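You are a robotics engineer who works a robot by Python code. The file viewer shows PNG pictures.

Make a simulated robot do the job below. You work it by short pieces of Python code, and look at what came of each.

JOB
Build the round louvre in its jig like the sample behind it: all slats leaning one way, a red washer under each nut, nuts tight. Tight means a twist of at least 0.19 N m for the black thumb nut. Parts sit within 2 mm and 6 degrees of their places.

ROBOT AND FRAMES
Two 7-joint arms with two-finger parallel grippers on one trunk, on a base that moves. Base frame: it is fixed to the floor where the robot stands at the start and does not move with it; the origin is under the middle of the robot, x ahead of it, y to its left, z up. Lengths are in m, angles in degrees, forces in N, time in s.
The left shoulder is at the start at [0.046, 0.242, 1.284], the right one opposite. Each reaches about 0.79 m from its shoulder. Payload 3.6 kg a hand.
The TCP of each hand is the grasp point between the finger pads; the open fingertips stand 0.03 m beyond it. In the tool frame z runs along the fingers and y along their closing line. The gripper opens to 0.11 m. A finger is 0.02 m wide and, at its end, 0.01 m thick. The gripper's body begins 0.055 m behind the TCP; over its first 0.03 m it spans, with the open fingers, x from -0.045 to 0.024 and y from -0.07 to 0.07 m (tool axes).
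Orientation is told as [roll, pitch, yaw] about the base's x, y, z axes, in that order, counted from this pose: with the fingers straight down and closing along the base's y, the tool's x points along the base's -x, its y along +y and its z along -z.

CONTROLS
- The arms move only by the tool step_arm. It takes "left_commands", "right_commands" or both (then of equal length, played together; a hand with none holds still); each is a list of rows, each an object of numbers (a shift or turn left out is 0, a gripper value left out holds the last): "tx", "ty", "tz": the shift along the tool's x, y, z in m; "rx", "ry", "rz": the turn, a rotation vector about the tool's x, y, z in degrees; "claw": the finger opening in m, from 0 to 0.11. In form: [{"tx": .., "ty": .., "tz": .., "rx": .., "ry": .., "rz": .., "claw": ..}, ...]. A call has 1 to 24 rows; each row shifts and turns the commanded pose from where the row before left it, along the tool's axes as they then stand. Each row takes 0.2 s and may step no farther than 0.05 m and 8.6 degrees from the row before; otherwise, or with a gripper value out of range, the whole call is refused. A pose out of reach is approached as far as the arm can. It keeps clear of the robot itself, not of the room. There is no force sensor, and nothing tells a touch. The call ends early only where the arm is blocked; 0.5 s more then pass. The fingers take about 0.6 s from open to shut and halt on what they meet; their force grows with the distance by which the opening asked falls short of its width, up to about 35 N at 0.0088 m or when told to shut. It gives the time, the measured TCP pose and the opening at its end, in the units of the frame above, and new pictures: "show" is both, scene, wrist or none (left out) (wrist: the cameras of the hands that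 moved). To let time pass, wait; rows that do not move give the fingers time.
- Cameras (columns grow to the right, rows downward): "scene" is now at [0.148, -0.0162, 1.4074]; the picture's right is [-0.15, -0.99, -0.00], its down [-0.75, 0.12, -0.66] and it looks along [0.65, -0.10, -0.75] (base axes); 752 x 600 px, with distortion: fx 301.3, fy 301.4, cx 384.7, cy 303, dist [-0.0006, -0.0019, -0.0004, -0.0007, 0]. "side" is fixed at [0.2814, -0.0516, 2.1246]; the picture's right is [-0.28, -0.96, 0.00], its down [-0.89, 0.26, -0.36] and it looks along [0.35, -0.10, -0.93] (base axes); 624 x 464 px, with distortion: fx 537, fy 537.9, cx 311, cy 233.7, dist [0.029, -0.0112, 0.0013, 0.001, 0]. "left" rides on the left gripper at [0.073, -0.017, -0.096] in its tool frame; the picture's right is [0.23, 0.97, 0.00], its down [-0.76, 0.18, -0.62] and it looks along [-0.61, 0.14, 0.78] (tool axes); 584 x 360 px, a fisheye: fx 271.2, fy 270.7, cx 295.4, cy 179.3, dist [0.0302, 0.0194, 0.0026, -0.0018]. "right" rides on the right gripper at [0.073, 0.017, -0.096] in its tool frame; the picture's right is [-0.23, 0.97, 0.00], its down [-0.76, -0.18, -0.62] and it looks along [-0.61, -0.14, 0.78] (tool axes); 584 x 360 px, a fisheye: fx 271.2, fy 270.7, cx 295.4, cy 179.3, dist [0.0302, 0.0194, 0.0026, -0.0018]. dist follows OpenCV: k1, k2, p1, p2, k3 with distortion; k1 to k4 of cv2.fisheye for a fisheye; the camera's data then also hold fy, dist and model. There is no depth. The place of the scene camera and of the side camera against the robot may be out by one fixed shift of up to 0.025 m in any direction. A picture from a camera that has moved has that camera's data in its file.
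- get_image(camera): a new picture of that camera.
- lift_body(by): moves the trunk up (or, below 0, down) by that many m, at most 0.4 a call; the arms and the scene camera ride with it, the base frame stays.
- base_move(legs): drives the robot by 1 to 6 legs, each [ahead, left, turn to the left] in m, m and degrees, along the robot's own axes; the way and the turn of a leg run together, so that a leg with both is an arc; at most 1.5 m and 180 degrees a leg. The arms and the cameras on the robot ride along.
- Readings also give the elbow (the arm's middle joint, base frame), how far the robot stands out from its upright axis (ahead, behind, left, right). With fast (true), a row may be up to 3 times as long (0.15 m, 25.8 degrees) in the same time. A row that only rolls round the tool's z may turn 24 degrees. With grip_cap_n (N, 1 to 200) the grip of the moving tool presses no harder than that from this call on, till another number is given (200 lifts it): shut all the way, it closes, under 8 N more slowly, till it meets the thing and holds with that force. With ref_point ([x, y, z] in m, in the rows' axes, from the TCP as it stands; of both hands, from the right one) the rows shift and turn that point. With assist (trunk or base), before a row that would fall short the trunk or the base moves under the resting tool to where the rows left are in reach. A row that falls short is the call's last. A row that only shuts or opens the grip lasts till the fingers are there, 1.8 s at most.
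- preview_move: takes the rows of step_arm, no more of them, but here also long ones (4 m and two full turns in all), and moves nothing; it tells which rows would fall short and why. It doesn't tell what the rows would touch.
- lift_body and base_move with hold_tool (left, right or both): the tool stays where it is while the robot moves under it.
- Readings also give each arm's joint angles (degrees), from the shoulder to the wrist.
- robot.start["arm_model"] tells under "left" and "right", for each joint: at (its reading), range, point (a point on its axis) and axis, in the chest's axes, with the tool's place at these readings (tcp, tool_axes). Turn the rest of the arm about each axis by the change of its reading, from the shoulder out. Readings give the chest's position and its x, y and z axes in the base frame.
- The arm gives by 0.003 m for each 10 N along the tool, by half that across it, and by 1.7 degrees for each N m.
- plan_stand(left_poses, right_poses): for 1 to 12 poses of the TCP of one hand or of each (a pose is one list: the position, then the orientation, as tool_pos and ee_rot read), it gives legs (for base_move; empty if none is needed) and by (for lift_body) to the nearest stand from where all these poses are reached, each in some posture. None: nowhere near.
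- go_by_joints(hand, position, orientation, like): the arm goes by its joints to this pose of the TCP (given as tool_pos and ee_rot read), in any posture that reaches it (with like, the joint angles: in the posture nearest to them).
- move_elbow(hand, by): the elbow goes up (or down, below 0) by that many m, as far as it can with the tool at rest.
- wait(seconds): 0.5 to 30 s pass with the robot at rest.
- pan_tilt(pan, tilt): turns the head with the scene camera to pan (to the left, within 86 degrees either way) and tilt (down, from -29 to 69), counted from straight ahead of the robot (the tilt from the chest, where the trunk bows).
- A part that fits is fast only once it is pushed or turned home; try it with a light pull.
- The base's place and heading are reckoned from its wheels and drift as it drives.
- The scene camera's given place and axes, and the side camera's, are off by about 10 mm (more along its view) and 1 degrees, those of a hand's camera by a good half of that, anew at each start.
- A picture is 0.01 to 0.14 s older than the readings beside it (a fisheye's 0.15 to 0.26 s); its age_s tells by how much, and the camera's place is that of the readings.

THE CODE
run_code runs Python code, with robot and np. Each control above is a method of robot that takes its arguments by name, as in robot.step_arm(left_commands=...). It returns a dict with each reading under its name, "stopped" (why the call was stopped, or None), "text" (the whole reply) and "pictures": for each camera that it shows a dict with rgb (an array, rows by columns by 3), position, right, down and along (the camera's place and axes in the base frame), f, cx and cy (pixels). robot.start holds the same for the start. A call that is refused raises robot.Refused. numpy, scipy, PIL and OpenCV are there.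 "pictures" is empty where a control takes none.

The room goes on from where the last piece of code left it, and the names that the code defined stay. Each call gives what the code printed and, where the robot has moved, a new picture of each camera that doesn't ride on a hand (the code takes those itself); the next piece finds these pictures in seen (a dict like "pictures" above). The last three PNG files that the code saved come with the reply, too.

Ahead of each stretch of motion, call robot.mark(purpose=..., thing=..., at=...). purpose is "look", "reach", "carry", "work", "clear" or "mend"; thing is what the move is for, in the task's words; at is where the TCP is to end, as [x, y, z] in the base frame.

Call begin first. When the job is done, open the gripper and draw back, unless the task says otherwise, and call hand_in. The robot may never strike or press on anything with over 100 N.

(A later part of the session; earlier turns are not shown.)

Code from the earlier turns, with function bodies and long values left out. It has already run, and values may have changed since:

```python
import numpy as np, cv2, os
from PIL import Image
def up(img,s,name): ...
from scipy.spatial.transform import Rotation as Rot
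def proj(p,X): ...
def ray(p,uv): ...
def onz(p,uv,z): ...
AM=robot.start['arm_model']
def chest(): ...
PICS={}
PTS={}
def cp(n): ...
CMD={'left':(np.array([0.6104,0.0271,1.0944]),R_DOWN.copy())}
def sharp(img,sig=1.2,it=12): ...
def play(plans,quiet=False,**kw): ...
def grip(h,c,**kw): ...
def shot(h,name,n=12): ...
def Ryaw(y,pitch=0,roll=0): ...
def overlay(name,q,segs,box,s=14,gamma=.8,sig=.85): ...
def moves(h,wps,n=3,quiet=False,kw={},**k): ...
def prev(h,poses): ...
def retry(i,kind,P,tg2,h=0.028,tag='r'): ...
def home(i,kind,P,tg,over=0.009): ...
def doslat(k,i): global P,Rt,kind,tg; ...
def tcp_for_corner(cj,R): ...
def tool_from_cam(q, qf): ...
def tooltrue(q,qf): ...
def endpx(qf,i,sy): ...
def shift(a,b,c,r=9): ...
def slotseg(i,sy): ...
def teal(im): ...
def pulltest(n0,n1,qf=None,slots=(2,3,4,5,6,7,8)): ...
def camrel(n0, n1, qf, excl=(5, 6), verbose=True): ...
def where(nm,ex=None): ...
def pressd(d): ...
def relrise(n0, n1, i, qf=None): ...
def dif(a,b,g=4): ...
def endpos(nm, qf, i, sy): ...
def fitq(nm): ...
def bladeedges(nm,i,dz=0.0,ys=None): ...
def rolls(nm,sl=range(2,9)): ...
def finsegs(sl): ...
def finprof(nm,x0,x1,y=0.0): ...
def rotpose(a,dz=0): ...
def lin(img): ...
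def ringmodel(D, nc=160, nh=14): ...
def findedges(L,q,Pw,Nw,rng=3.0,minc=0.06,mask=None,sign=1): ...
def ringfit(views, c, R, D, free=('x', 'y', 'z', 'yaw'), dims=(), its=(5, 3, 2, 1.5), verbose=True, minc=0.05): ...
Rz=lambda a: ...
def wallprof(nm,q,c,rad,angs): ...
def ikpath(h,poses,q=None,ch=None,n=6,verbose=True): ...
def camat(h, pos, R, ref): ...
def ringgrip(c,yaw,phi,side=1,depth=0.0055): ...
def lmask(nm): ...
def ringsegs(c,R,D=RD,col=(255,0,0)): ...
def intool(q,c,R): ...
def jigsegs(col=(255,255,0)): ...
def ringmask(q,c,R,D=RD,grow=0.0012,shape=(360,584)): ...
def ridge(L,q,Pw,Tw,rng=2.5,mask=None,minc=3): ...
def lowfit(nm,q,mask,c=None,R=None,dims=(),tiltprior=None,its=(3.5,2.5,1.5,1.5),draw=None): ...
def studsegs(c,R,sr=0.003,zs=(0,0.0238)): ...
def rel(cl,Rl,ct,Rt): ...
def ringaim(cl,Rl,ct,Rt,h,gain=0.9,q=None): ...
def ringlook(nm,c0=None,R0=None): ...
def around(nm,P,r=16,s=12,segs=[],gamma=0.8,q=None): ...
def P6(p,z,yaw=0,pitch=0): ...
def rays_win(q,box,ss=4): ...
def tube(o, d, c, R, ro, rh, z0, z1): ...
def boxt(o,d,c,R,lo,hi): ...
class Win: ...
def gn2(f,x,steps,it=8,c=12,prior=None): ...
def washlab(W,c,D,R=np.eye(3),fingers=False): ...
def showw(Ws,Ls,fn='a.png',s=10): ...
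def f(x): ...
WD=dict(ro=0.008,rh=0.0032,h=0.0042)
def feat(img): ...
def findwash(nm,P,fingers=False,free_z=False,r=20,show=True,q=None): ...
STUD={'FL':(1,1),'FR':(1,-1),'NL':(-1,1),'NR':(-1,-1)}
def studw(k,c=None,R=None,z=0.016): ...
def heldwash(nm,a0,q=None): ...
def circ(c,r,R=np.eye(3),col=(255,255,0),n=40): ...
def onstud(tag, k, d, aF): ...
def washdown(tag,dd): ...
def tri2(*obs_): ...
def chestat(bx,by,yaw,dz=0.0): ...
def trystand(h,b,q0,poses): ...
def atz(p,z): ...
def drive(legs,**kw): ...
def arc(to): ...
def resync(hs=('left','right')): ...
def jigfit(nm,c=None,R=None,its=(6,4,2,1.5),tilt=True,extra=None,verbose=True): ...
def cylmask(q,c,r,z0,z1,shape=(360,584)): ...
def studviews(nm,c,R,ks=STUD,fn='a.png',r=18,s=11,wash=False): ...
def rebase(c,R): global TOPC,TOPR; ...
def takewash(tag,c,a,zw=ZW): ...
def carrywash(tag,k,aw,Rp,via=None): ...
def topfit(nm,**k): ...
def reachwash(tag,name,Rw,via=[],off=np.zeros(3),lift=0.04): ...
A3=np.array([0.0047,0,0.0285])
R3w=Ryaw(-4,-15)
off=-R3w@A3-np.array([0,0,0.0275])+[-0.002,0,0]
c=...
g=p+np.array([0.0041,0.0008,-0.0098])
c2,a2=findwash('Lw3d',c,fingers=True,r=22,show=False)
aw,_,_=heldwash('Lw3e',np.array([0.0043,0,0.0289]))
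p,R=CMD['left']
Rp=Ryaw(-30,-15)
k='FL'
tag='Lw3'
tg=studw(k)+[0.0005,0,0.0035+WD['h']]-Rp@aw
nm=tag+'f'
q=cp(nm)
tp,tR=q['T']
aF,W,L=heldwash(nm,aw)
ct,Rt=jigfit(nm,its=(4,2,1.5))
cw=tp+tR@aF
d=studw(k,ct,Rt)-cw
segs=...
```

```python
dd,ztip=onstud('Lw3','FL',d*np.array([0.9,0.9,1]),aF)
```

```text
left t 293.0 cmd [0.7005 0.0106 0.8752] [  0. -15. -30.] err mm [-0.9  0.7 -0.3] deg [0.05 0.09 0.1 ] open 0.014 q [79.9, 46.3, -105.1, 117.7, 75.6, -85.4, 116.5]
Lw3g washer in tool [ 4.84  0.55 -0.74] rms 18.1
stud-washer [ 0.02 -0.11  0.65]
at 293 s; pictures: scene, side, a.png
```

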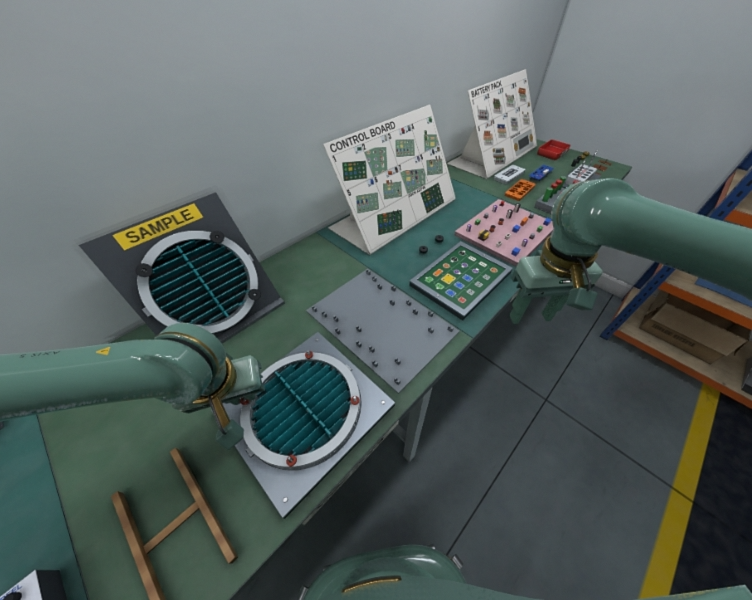

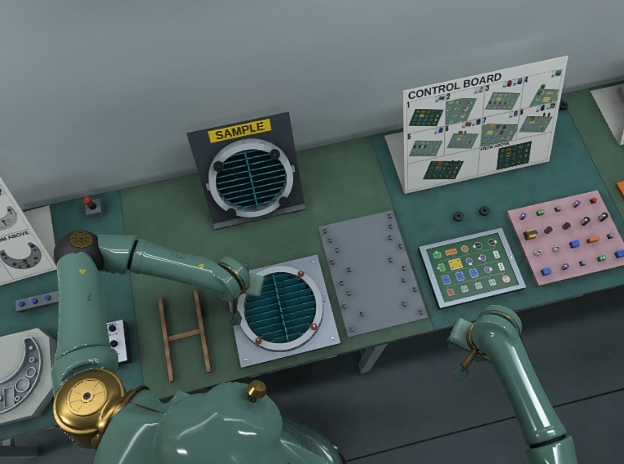

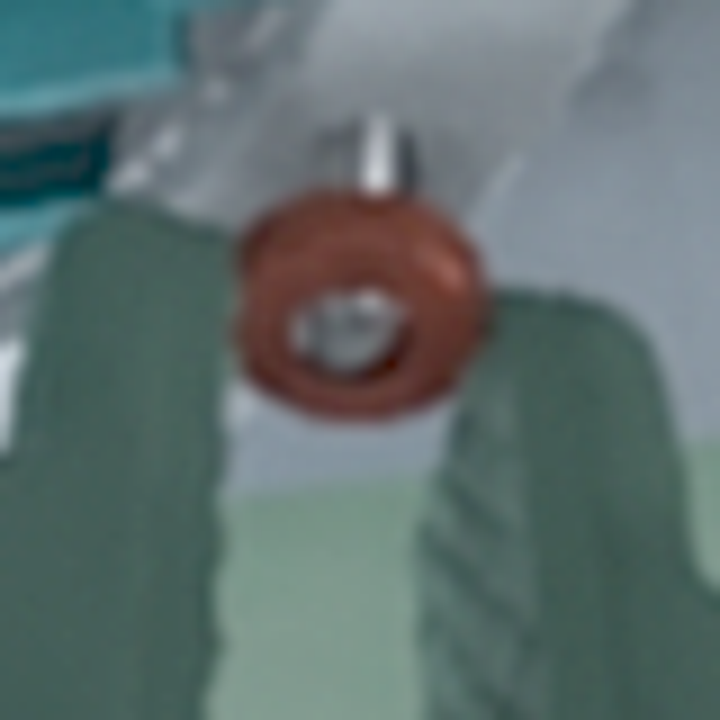

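```python
c_,R_=washdown('Lw3',dd)
del RWT
studviews('Lw3h',c_,R_,('FL','FR'),wash=True,r=22,s=14,fn='b.png')
nL=np.array([0.9486,0.3804,0.8107])
ims=[around(nm,nL-[0,0,0.005],r=26,s=9,gamma=0.45) for nm in ('Lw1a','Lw2a','Lw2e','Lw3a')]
ims2=[overlay('Lw1a',cp('Lw1a'),[],(0,274,52,326),s=9,gamma=0.5),around('Rt7',PTS['nR1'],r=26,s=9,gamma=0.45),overlay('Lw2f',cp('Lw2f'),[],(474,256,526,308),s=9,gamma=0.5),overlay('Lw2f',cp('Lw2f'),[],(12,226,64,278),s=9,gamma=0.5)]
Image.fromarray(np.vstack([np.hstack(ims),np.hstack(ims2)])).save('a.png')
```

```text
left t 294.5 cmd [0.7005 0.0105 0.8635] [  0. -15. -30.] err mm [-0.4 -0.2  0.2] deg [0.05 0.09 0.1 ] open 0.0279 q [78.4, 45.7, -105.3, 116.2, 73.8, -84.2, 116.0]
at 295 s; pictures: scene, side, b.png, a.png
```

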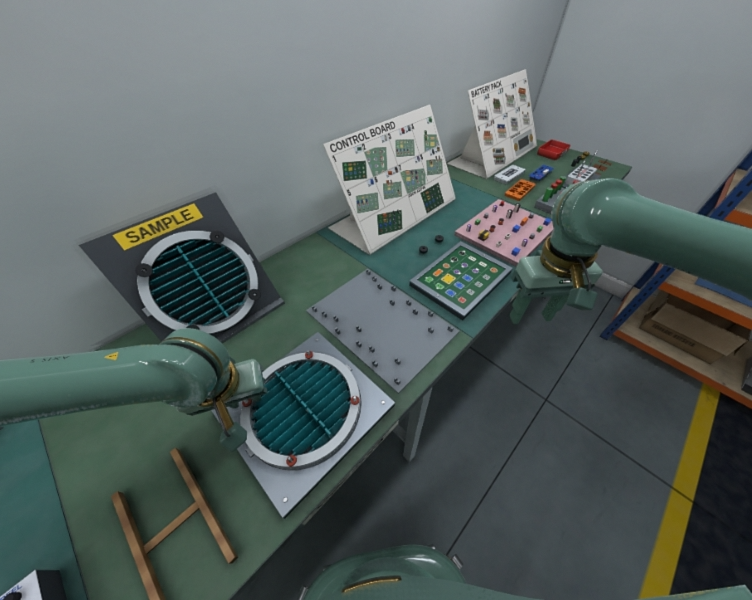

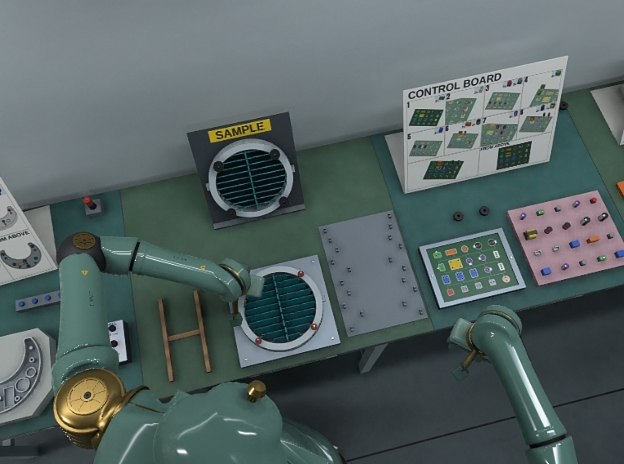

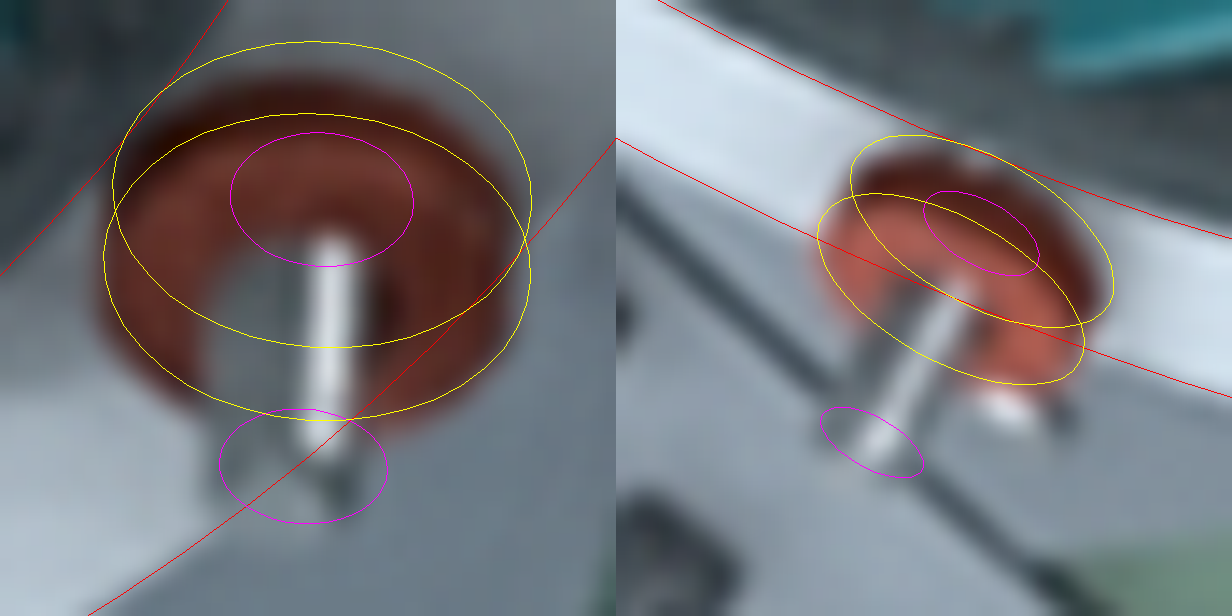

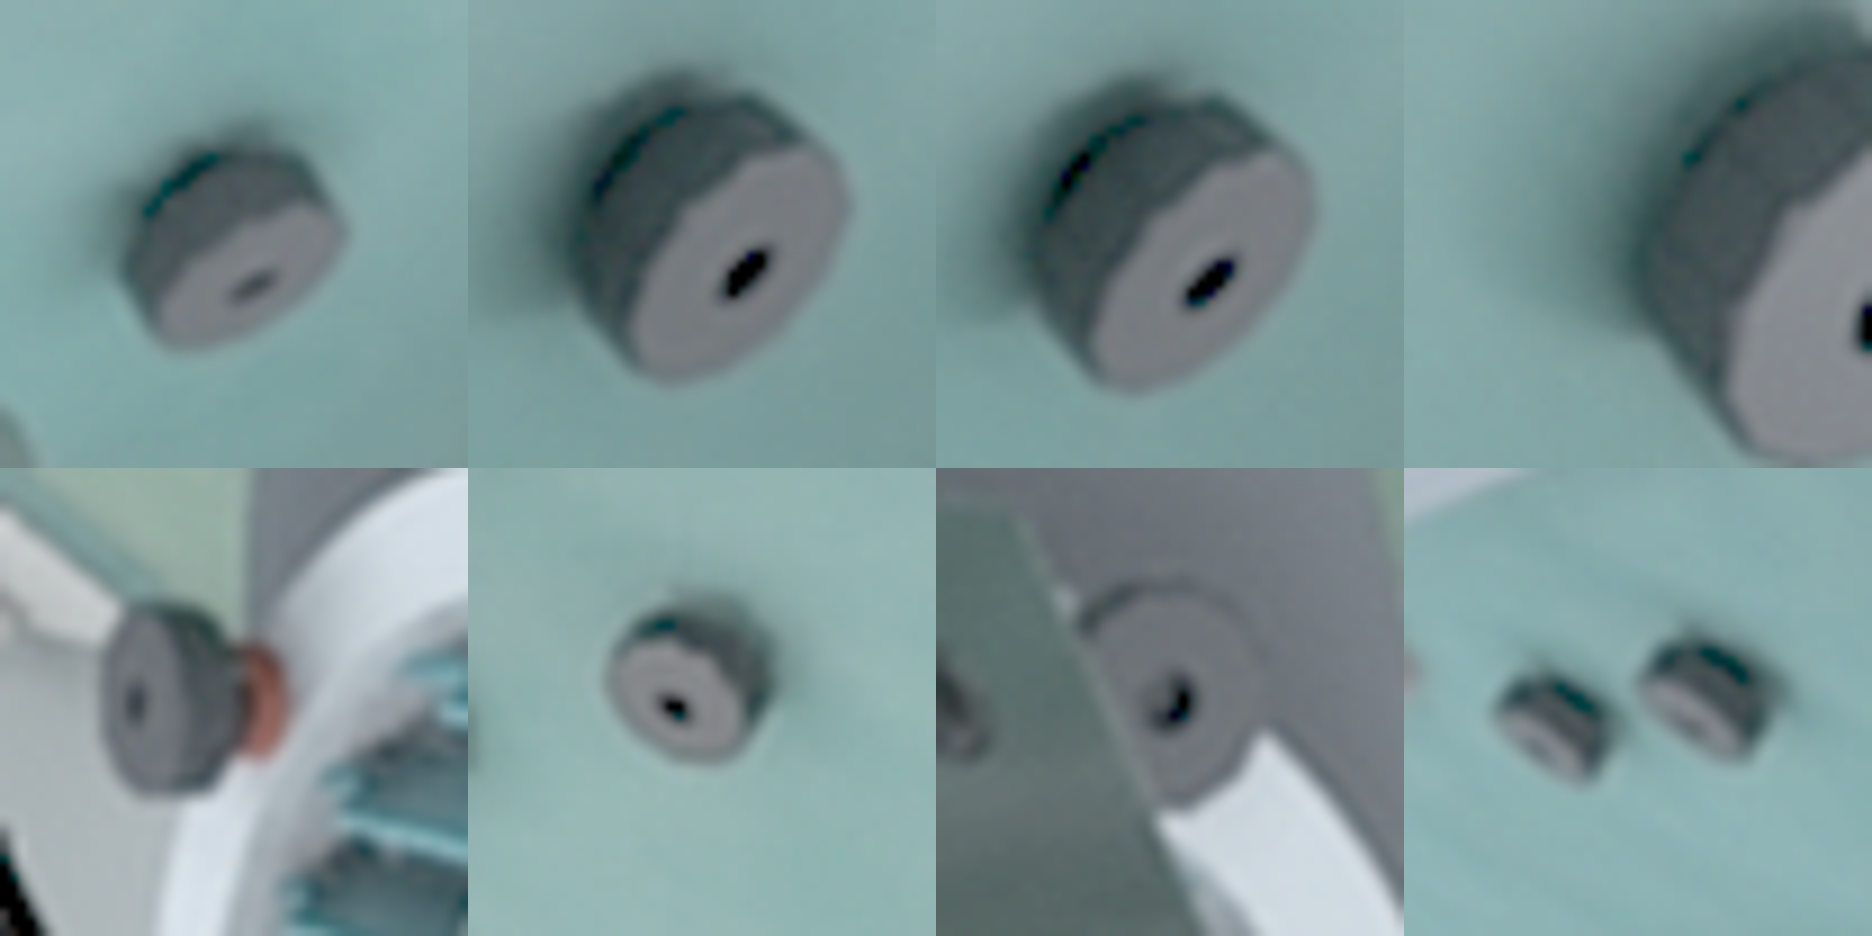

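```python
ND=dict(ro=0.0125,rh=0.003,h=0.009,rb=0.006,H=0.013)
def nutlab(W,c,D,R=np.eye(3),fingers=False):
    T,Lb=tube(W.o,W.d,c,R,D['ro'],D['rh'],-D['h'],0)
    ol=R.T@(W.o-c); dl=W.d@R; t=-ol[2]/dl[...,2]; r2=(ol[0]+t*dl[...,0])**2+(ol[1]+t*dl[...,1])**2
    m=r2<D['rh']**2; Lb[m]=3; T[m]=t[m]
    T2,L2=tube(W.o,W.d,c,R,D['rb'],0,-D['H'],-D['h']); m=T2<T; Lb[m]=4; T=np.minimum(T,T2)
    if fingers:
        tp,tR=W.q['T']; op=W.q['open']/2
        for k,(lo,hi) in enumerate((((-.01,op,-.05),(.01,op+.011,.0300)),((-.01,-op-.011,-.05),(.01,-op,.0300)))):
            tb=boxt(W.o,W.d,tp,tR,lo,hi); m=tb<T; Lb[m]=5+k; T=np.minimum(T,tb)
    return Lb
def gam(img): return 255*(np.asarray(img,float)/255)**0.5
Ws=[Win(nm,cp(nm),nL-[0,0,0.004],r=r_) for nm,r_ in (('Lw1a',18),('Lw2a',22),('Lw2e',22))]
for W in Ws: W.img=gam(W.img)
def un(x): return dict(ro=x[3]*1e-3,rh=x[4]*1e-3,h=x[5]*1e-3,rb=0.006,H=0.0125)
def f(x): return np.concatenate([W.res(nutlab(W,x[:3]*1e-3+np.r_[x[6+2*i:8+2*i],0]*1e-3,un(x)),grad=(0,2)) for i,W in enumerate(Ws)])
x,rms=gn2(f,np.r_[nL*1000,12.5,3,9,np.zeros(6)],[.15,.15,.3,.1,.1,.2]+[.15]*6,it=12,prior=[5,5,5,3,2,3]+[.2]*6); print(x,rms)
showw(Ws,[nutlab(W,x[:3]*1e-3+np.r_[x[6+2*i:8+2*i],0]*1e-3,un(x)) for i,W in enumerate(Ws)])
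```

```text
[948.0549 378.724  811.4922  12.1346   2.8379  12.626   -0.0465  -0.129   -0.5177  -0.0967   0.5634   0.223 ] 6.994251465619107
at 295 s; pictures: a.png
```

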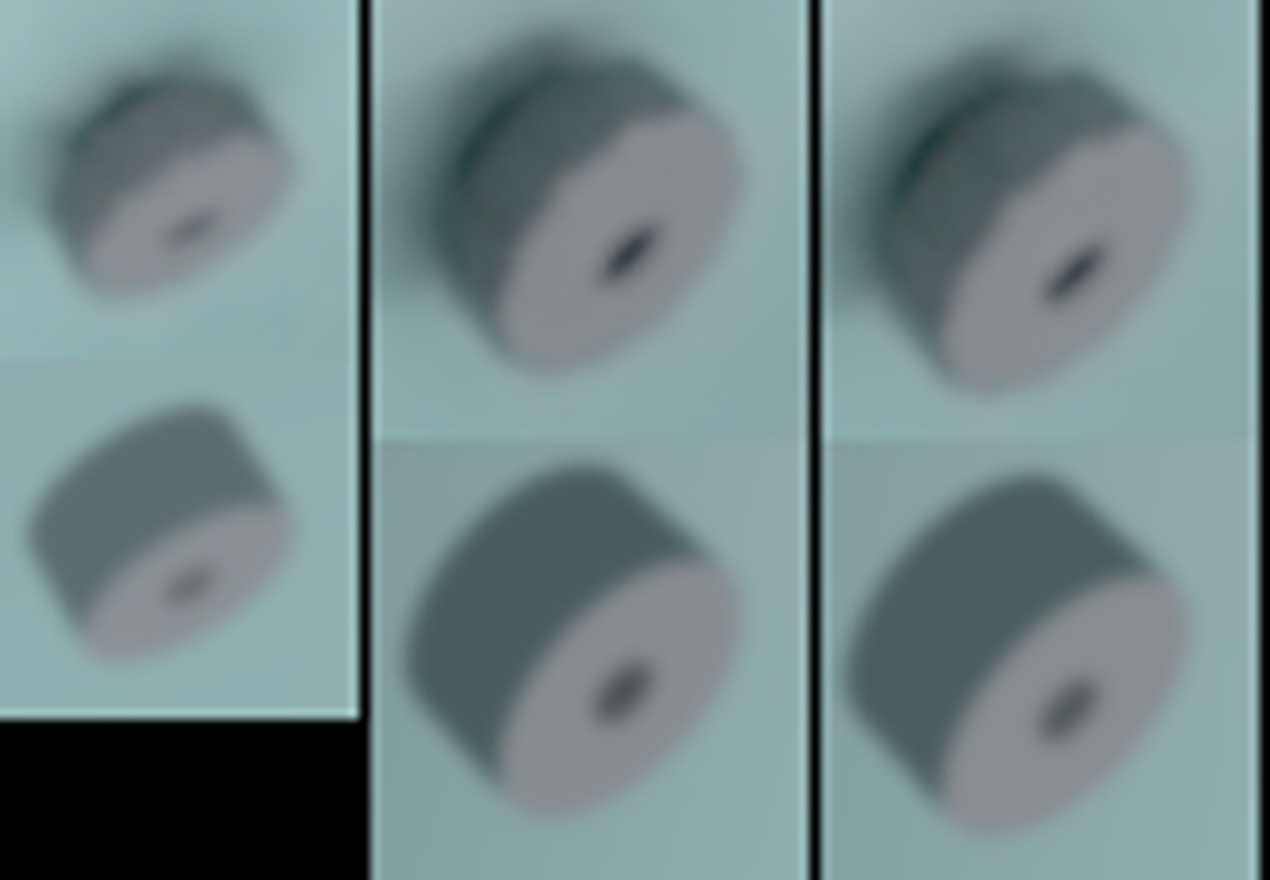

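```python
ND=dict(ro=0.0121,rh=0.0028,h=0.009,rb=0.006,H=0.013)
PTS['nL']=np.array([0.9481,0.3787,0.8115])
q=cp('Lw2a')
for px in ((1097,500),(1130,455),(1166,398)): print('sign foot',np.round(onz(q,np.array([[px[0]/2,px[1]/2]]),0.7985),3))
print('sign top right',tri2((cp('Ct0'),(107,181)),(cp('C0'),(107,181))) if False else '')
qc=cp('Ct0'); d=np.asarray(ray(qc,np.array([[107.,181.]]))).reshape(3); t=(0.47-qc['position'][1])/d[1]; print('sign top corner',qc['position']+t*d)
def joints_xyz(h,q,ch=None):
    ch=ch or chest(); A=AM[h]; Rr=np.eye(3); t=np.zeros(3); out=[]
    for i in range(7):
        pt=Rr@np.array(A['point'][i])+t; ax=Rr@np.array(A['axis'][i]); out.append(ch[0]+ch[1]@pt)
        dR=Rot.from_rotvec(ax*np.radians(q[i]-A['at'][i])).as_matrix(); Rr=dR@Rr; t=dR@(t-pt)+pt
    return np.array(out)
p,R=CMD['left']; Rn=Ryaw(85); gN=atz(PTS['nL'],0.8115-0.0105+0.0309)
qq=ikpath('left',[(p+[0,0,0.04],R),(np.array([0.85,0.27,0.90]),Ryaw(45)),(gN+[-0.012,-0.016,0.05],Rn),(gN,Rn)])
print(np.round(joints_xyz('left',qq),3))
print(prev('left',[(p+[0,0,0.04],R),(np.array([0.85,0.27,0.90]),Ryaw(45)),(gN+[-0.012,-0.016,0.05],Rn),(gN,Rn)])['text'])
```

```text
sign foot [[1.091 0.475 0.798]]
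sign foot [[1.049 0.475 0.798]]
sign foot [[1.005 0.473 0.798]]
sign top right 
sign top corner [1.057 0.47  1.056]
left [0.7   0.011 0.903] [  84.   47. -104.  120.   81.  -89.  117.] margin 24 err 0.08
left [0.85 0.27 0.9 ] [  83.   85. -102.  102.  105.  -78.  126.] margin 23 err 0.04
left [0.936 0.363 0.882] [  81.   81. -103.   73.  117.  -73.  135.] margin 37 err 0.01
left [0.948 0.379 0.832] [  73.   75. -105.   60.  123.  -65.  124.] margin 39 err 0.01
[[0.406 0.225 1.23 ]
 [0.45  0.277 1.23 ]
 [0.526 0.332 1.221]
 [0.714 0.439 1.181]
 [0.798 0.437 1.134]
 [0.948 0.379 1.022]
 [0.948 0.379 0.967]]
every row is in reach
every row is in reach
at 295 s; pictures: scene, side
```

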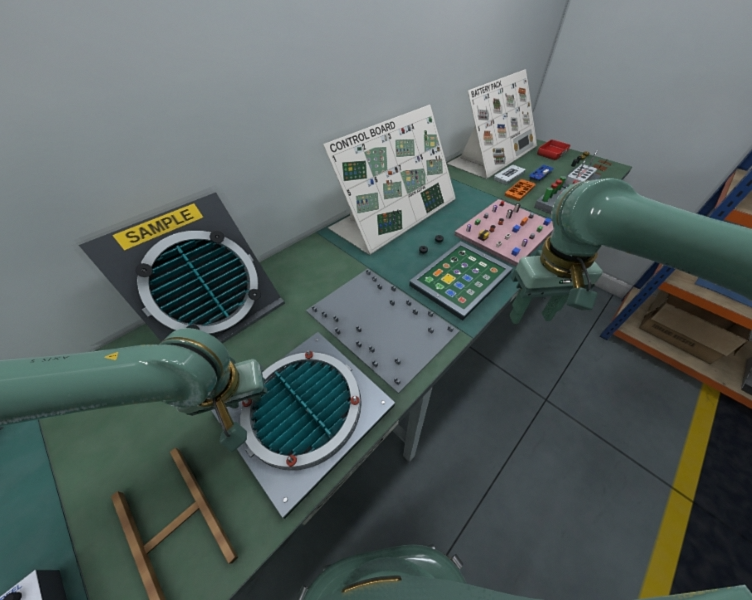

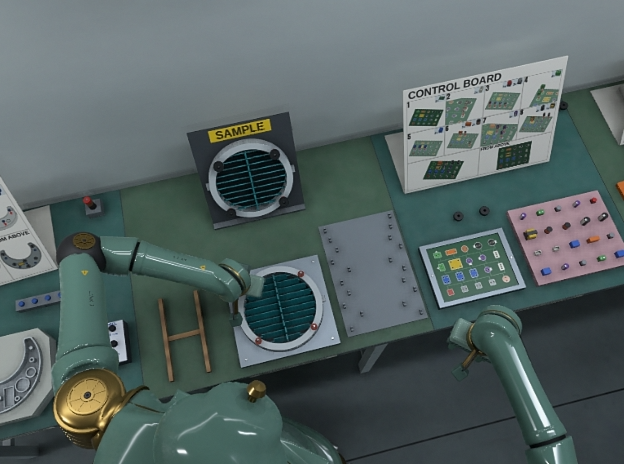

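```python
def findnut(nm,P,fingers=True,free_z=False,r=30,show=True,coarse=True,R=np.eye(3),fn='a.png'):
    q=cp(nm); P=np.array(P,float)
    W=Win(nm,q,P-[0,0,0.003],r=r,ss=3); W.img=gam(W.img)
    f=lambda x: W.res(nutlab(W,x*1e-3,ND,R=R,fingers=fingers),grad=(0,1,2))
    x=P*1000
    if coarse:
        best=min(((np.mean(np.minimum(f(x+[dx,dy,0])**2,400)),dx,dy) for dx in (-4,-2,0,2,4) for dy in (-4,-2,0,2,4))); x=x+[best[1],best[2],0]
    x,rms=gn2(f,x,[.15,.15,.4],prior=[9,9,3 if free_z else 0.01],c=12)
    c=x*1e-3; tp,tR=q['T']; a=tR.T@(c-tp)
    print(nm,'nut',np.round(c,4),'in tool',np.round(a*1000,2),'rms',round(rms,1))
    if show: Image.fromarray(around(nm,c-[0,0,0.003],r=36,s=10,segs=[circ(c,ND['ro'],R),circ(c,ND['rh'],R),circ(c-R[:,2]*ND['h'],ND['ro'],R,col=(255,0,255))],gamma=0.45)).save(fn)
    return c,a
p,R=CMD['left']; hov=gN+[0,0,0.0175]
robot.mark(purpose='reach',thing='black thumb nut',at=gN.tolist())
moves('left',[(p+[0,0,0.04],R,0.030,0.02),(np.array([0.85,0.27,0.90]),Ryaw(55),0.040),(hov+[-0.01,-0.014,0.03],Rn,0.040),(hov,Rn,0.040,0.015)],n=3,vmax=0.04,blend=0.02)
shot('left','Ln0a'); up(sharp(PICS['Ln0a']['rgb'],1.2),2,'b.png')
findnut('Ln0a',PTS['nL'],free_z=True,show=False); c,a=findnut('Ln0a',PTS['nL'])
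```

```text
left t 299.7 cmd [0.9481 0.3787 0.8494] [ 0.  0. 85.] err mm [ 0.3  1.4 -0.8] deg [-0.12 -0.19  0.  ] open 0.0405 q [73.7, 76.6, -103.1, 62.1, 121.3, -66.6, 125.4]
Ln0a nut [0.9474 0.3796 0.8144] in tool [ 0.88  0.53 32.88] rms 7.4
Ln0a nut [0.9472 0.381  0.8115] in tool [-0.58  0.88 35.8 ] rms 7.6
at 300 s; pictures: scene, side, b.png, a.png
```

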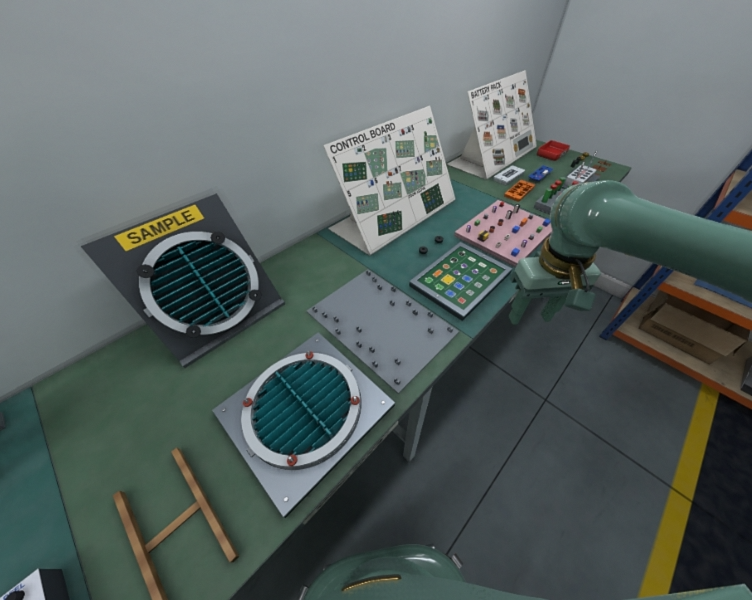

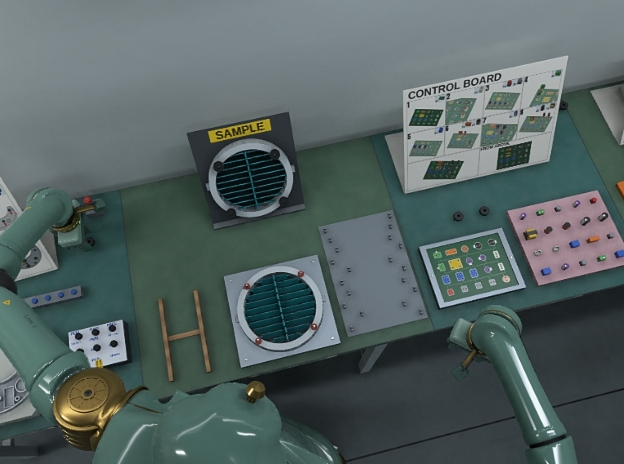

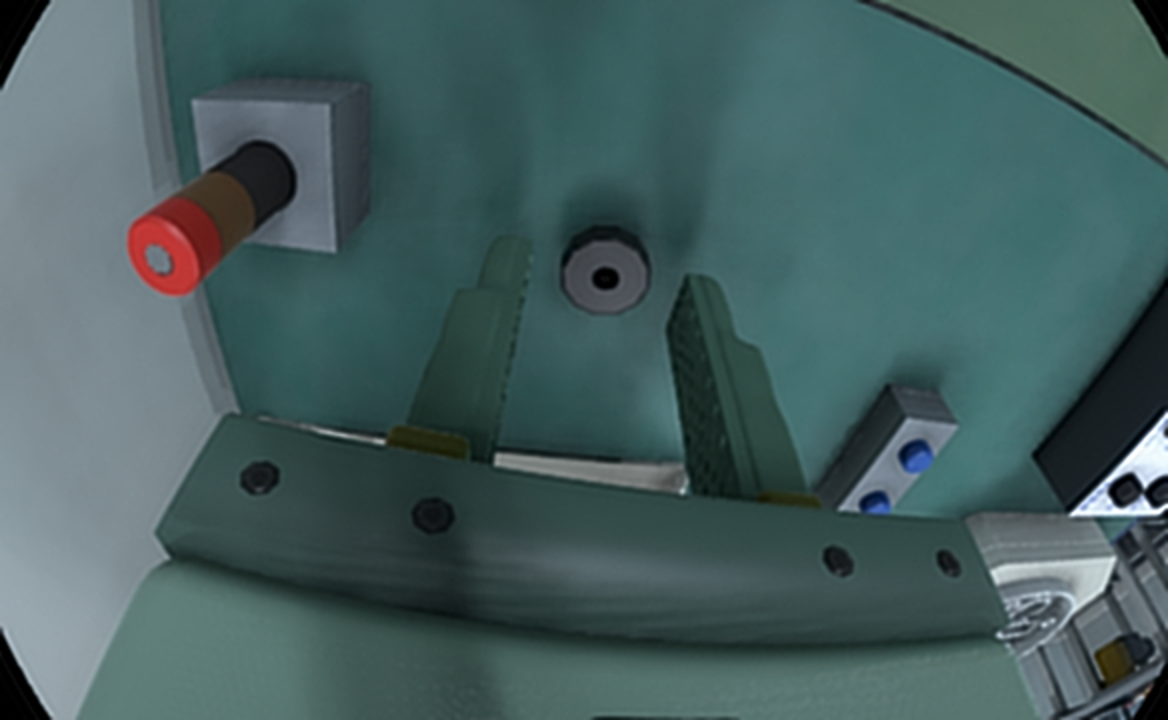

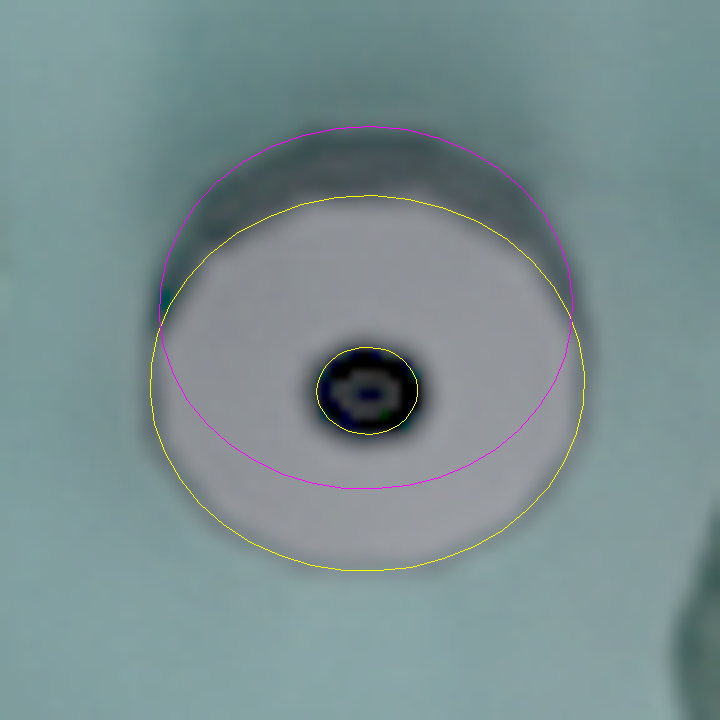

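```python
p,R=CMD['left']
g=p+R@np.array([0.0,0.0007,0.0165])
robot.mark(purpose='reach',thing='black thumb nut',at=g.tolist())
moves('left',[(g,R,0.036,0.007)],n=3)
shot('left','Ln0d'); findnut('Ln0d',c,free_z=True,show=False,coarse=False); c2,a2=findnut('Ln0d',c,coarse=False,show=False)
if abs(a2[0])<0.003 and abs(a2[1])<0.004:
    grip('left',0.0); shot('left','Ln0e'); c3,an=findnut('Ln0e',c2,coarse=False)
```

```text
left t 301.0 cmd [0.9474 0.3788 0.8329] [ 0.  0. 85.] err mm [-1.   0.9 -1.7] deg [-0.22 -0.18  0.1 ] open 0.0356 q [71.1, 74.8, -103.2, 59.7, 122.2, -64.1, 123.5]
Ln0d nut [0.9469 0.3803 0.8122] in tool [-0.25 -0.1  19.12] rms 7.4
Ln0d nut [0.9469 0.3807 0.8115] in tool [-0.64  0.01 19.83] rms 7.4
left t 301.6 cmd [0.9474 0.3788 0.8329] [ 0.  0. 85.] err mm [-0.6  0.  -0.1] deg [-0.22 -0.18  0.1 ] open 0.0238 q [71.2, 74.8, -103.1, 59.7, 122.2, -64.2, 123.5]
Ln0e nut [0.9465 0.3799 0.8115] in tool [-0.91  0.22 20.4 ] rms 9.5
at 302 s; pictures: scene, side, a.png
```

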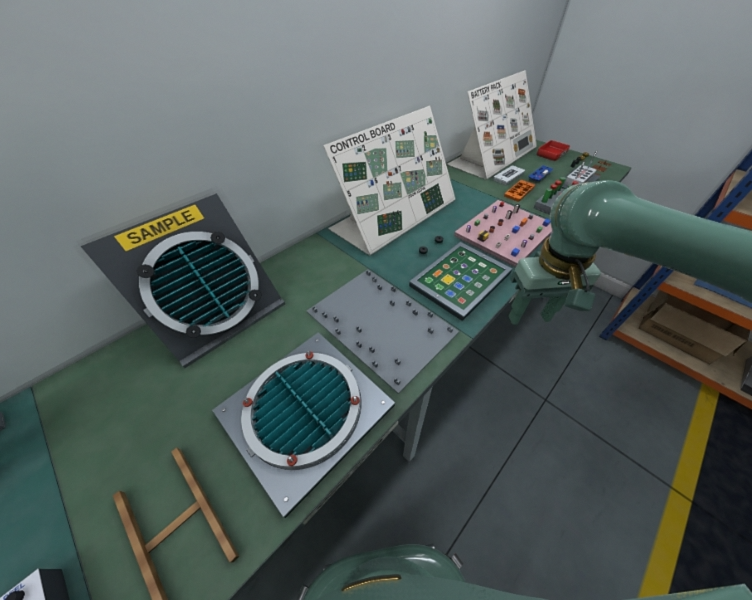

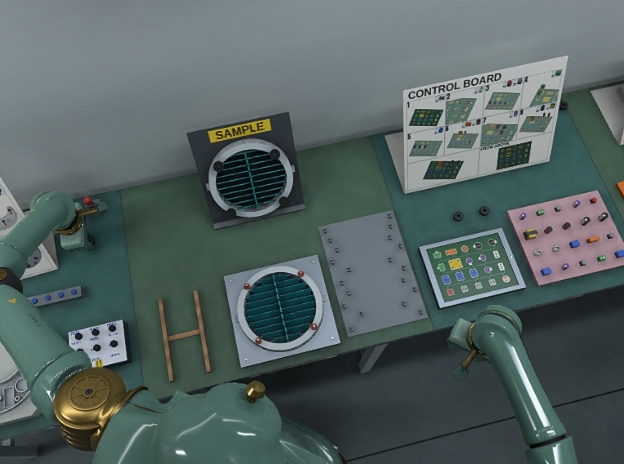

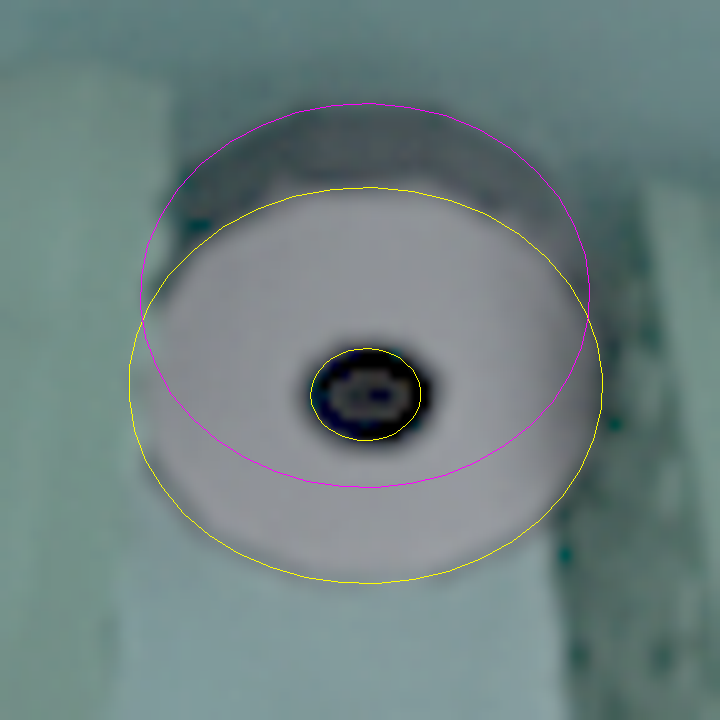

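```python
ND.update(ro=0.0122,rh=0.0031)
def nuthole(nm,P,r=11):
    q=cp(nm); u=proj(q,np.array(P)[None])[0]; L=PICS[nm]['rgb'].astype(float).mean(2)
    for it in range(3):
        x0,y0=int(round(u[0]))-r,int(round(u[1]))-r; A=L[y0:y0+2*r+1,x0:x0+2*r+1]; yy,xx=np.mgrid[y0:y0+2*r+1,x0:x0+2*r+1]
        rr=np.hypot(xx-u[0],(yy-u[1])*1.15); bg=np.median(A[(rr>8.5)&(rr<11)])
        w=np.clip((bg*0.8-A)/(bg*0.45),0,1)*(rr<9.5); u=np.array([(w*xx).sum(),(w*yy).sum()])/w.sum()
    return u,w.sum()
def nutintool(nm,ztool,a0=(0,0)):
    q=cp(nm); tp,tR=q['T']; u,ar=nuthole(nm,tp+tR@np.array([a0[0],a0[1],ztool]))
    d=tR.T@np.asarray(ray(q,u[None])).reshape(3); o=tR.T@(q['position']-tp); a=o+d*(ztool-o[2])/d[2]
    return a,ar
print(nutintool('Ln0e',0.0204))
p,R=CMD['left']; an=nutintool('Ln0e',0.0204)[0]
yawN=18; Rp=Ryaw(yawN)
tg=studw('FL')+[0.0004,0,0.003+0.013]-Rp@an
wp=[(p+[-0.008,-0.012,0.06],R,0.0,0.025),(np.array([0.84,0.22,0.90]),Ryaw(55),0.0),(tg+[0.008,0.012,0.012],Rp,0.0),(tg,Rp,0.0,0.01)]
qq=ikpath('left',[w[:2] for w in wp])
if 140<qq[6]<163:
    robot.mark(purpose='carry',thing='black thumb nut',at=(tg-[0,0,0.004]).tolist())
    moves('left',wp,n=4,vmax=0.045,blend=0.02)
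    shot('left','Ln0f'); up(sharp(PICS['Ln0f']['rgb'],1.2),2,'b.png')
```

```text
(array([-0.0009,  0.0004,  0.0204]), np.float64(120.76628352490421))
left [0.939 0.367 0.893] [  80.   82. -101.   72.  118.  -75.  135.] margin 37 err 0.0
left [0.84 0.22 0.9 ] [  83.   78. -101.  103.  104.  -79.  144.] margin 28 err 0.02
left [0.71  0.021 0.893] [  83.   47. -102.  109.   99.  -87.  149.] margin 22 err 0.01
left [0.702 0.009 0.881] [  82.   44. -103.  107.   98.  -86.  150.] margin 22 err 0.02
left t 305.7 cmd [0.7018 0.0088 0.8815] [ 0.  0. 18.] err mm [-0.9  2.1 -1.6] deg [-0.25  0.13  0.1 ] open 0.0237 q [83.4, 44.4, -104.0, 108.3, 97.8, -84.5, 150.4]
at 306 s; pictures: scene, side, b.png
```

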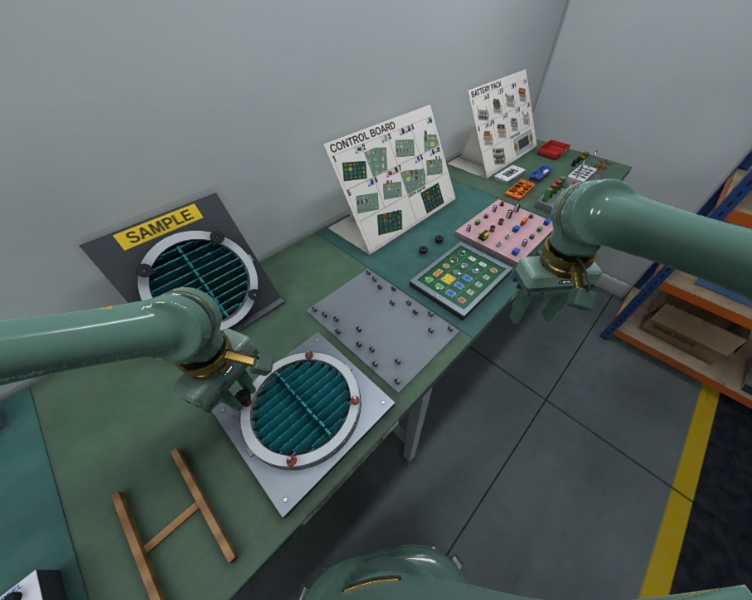

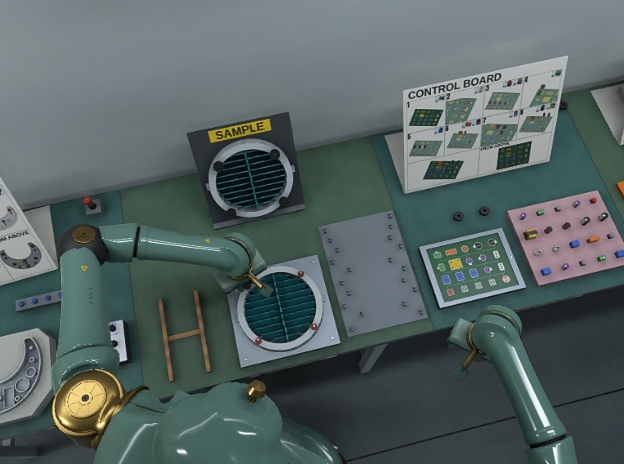

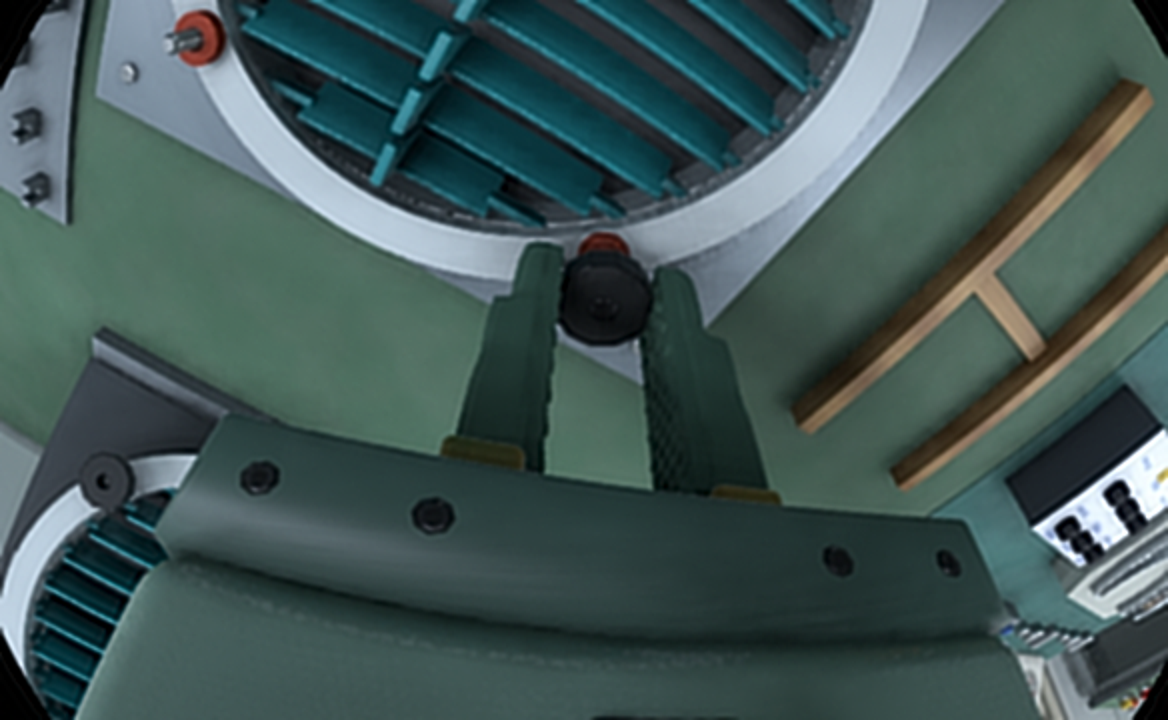

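```python
def nutaim(nm,k,an,fn='a.png'):
    q=cp(nm); tp,tR=q['T']; cn=tp+tR@an
    ct,Rt=jigfit(nm,its=(4,2,1.5),extra=cylmask(q,cn,0.0145,-0.014,0.001))
    d=studw(k,ct,Rt)-cn; print('stud tip - nut top',np.round(d*1000,2))
    segs=ringsegs(ct,Rt)[:2]+[circ(cn,ND['ro']),circ(cn,ND['rh']),circ(cn-[0,0,ND['h']],ND['ro'])]
    for kk in STUD: segs+=[circ(studw(kk,ct,Rt,0.001),0.008,col=(255,0,255)),circ(studw(kk,ct,Rt,0.014),0.003,col=(255,0,255))]
    Image.fromarray(around(nm,cn-[0,0,0.008],r=40,s=10,segs=segs,gamma=0.42)).save(fn)
    return d,ct,Rt
d,ct,Rt=nutaim('Ln0f','FL',an)
studviews('Ln0f',ct,Rt,('FR',),wash=True,r=22,s=14,fn='b.png')
```

```text
n [115] holes [[0, 0, 0, 0]] med 0.125 c [ 0.6295 -0.0534  0.8287] rpy [ 0.    0.   -2.77] {}
stud tip - nut top [  0.01   0.95 -15.1 ]
at 306 s; pictures: a.png, b.png
```

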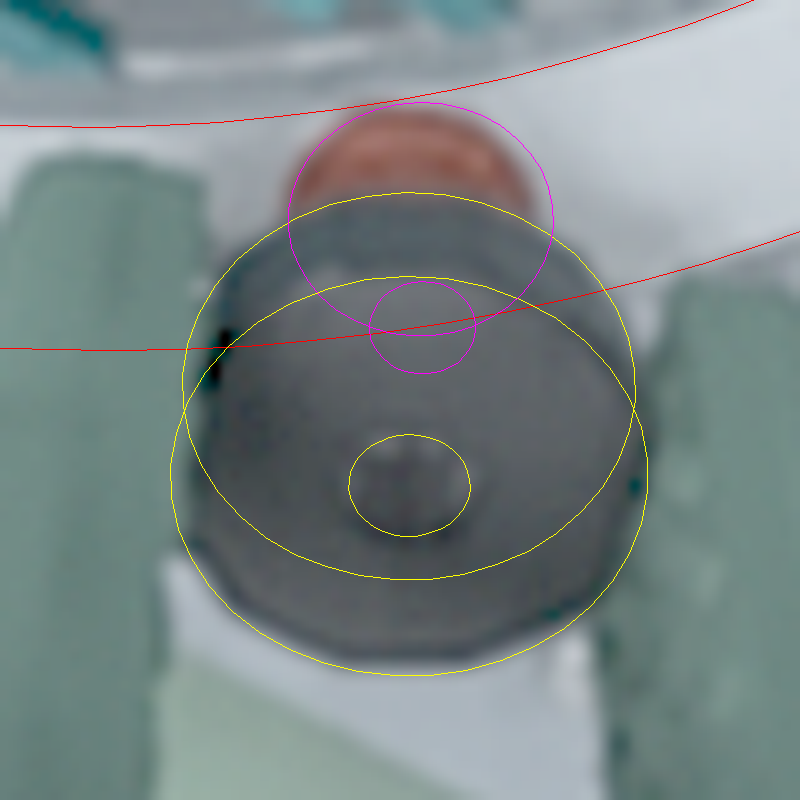

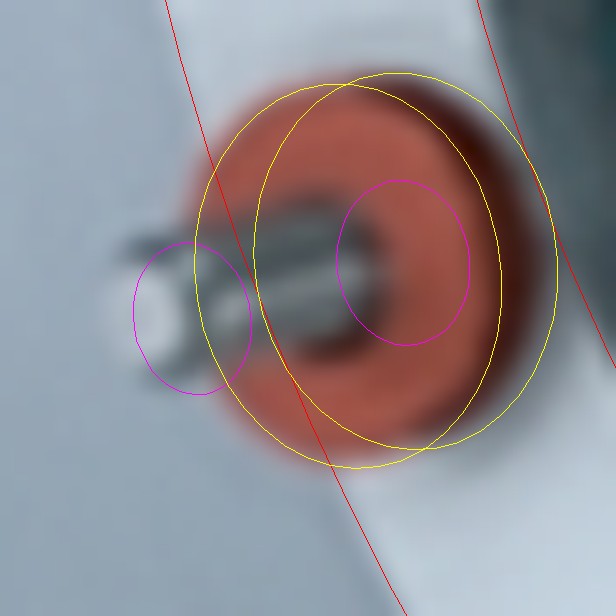

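```python
p,R=CMD['left']
p1=p+np.array([0.0001,0.0004,0]); zt=p[2]-0.0021
robot.mark(purpose='carry',thing='black thumb nut',at=[p1[0],p1[1],zt-0.002])
rows=[(np.array([p1[0],p1[1],z]),R,0.0) for z in (zt+0.001,zt,zt-0.0015,zt-0.003,zt-0.004)]
play({'left':rows+[rows[-1]]*3})
shot('left','Ln0g'); d,ct,Rt=nutaim('Ln0g','FL',an)
```

```text
left t 307.4 cmd [0.7019 0.0092 0.8754] [ 0.  0. 18.] err mm [-1.   0.5 -0.2] deg [-0.25  0.13  0.1 ] open 0.0237 q [82.7, 44.2, -104.1, 107.8, 97.0, -83.9, 150.1]
n [113] holes [[0, 0, 0, 0]] med 0.137 c [ 0.6298 -0.0544  0.8295] rpy [ 0.    0.   -2.74] {}
stud tip - nut top [ 0.42  0.53 -9.3 ]
at 307 s; pictures: scene, side, a.png
```

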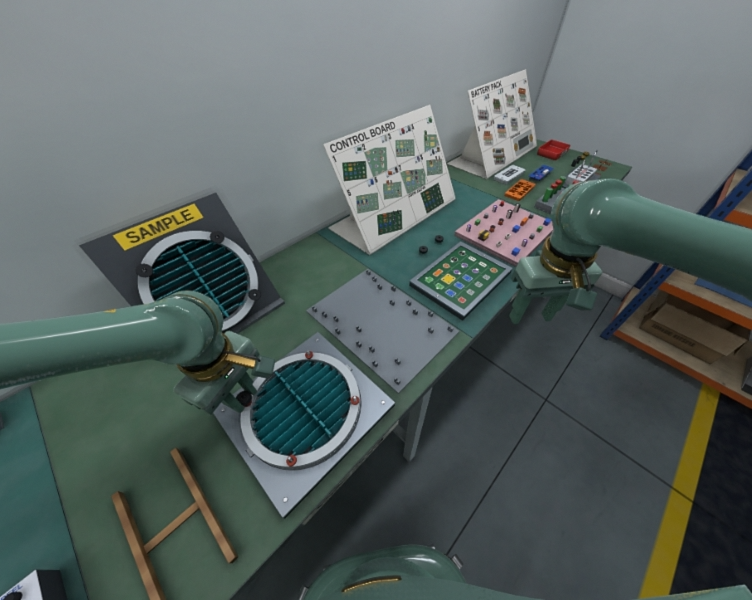

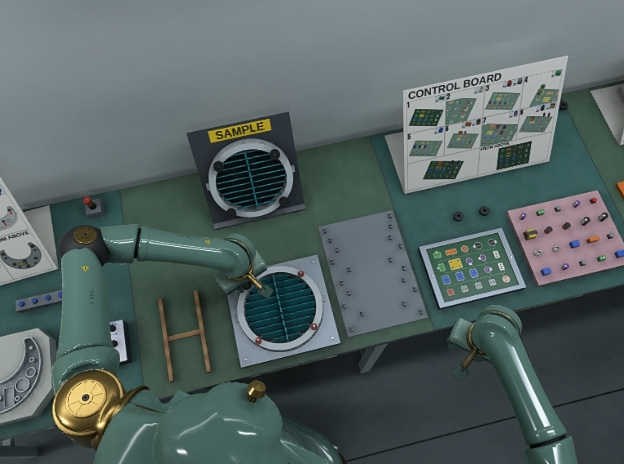

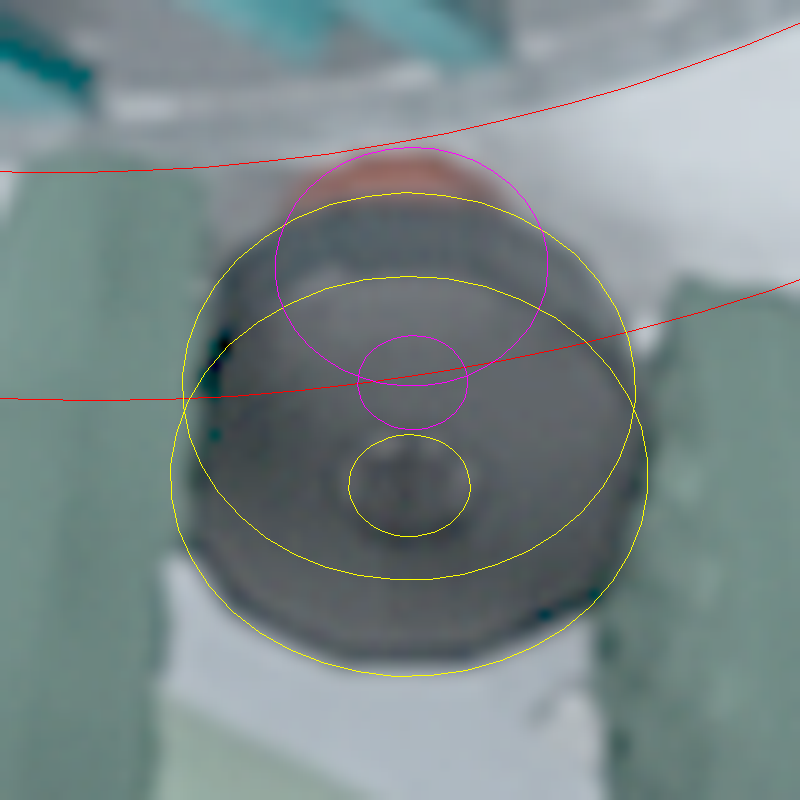

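```python
p,R=CMD['left']
play({'left':[(p-[0,0,0.0015],R,0.0),(p-[0,0,0.003],R,0.0)]+[(p-[0,0,0.003],R,0.0)]*3})
shot('left','Ln0h'); d,ct,Rt=nutaim('Ln0h','FL',an)
```

```text
left t 308.5 cmd [0.7019 0.0092 0.8724] [ 0.  0. 18.] err mm [-1.   2.4  0.9] deg [-0.16  0.16  0.1 ] open 0.0237 q [82.4, 44.0, -104.2, 107.5, 96.8, -83.7, 149.9]
n [115] holes [[0, 0, 0, 0]] med 0.135 c [ 0.6298 -0.0537  0.8285] rpy [ 0.    0.   -2.71] {}
stud tip - nut top [ 0.24  0.63 -7.11]
at 309 s; pictures: scene, side, a.png
```

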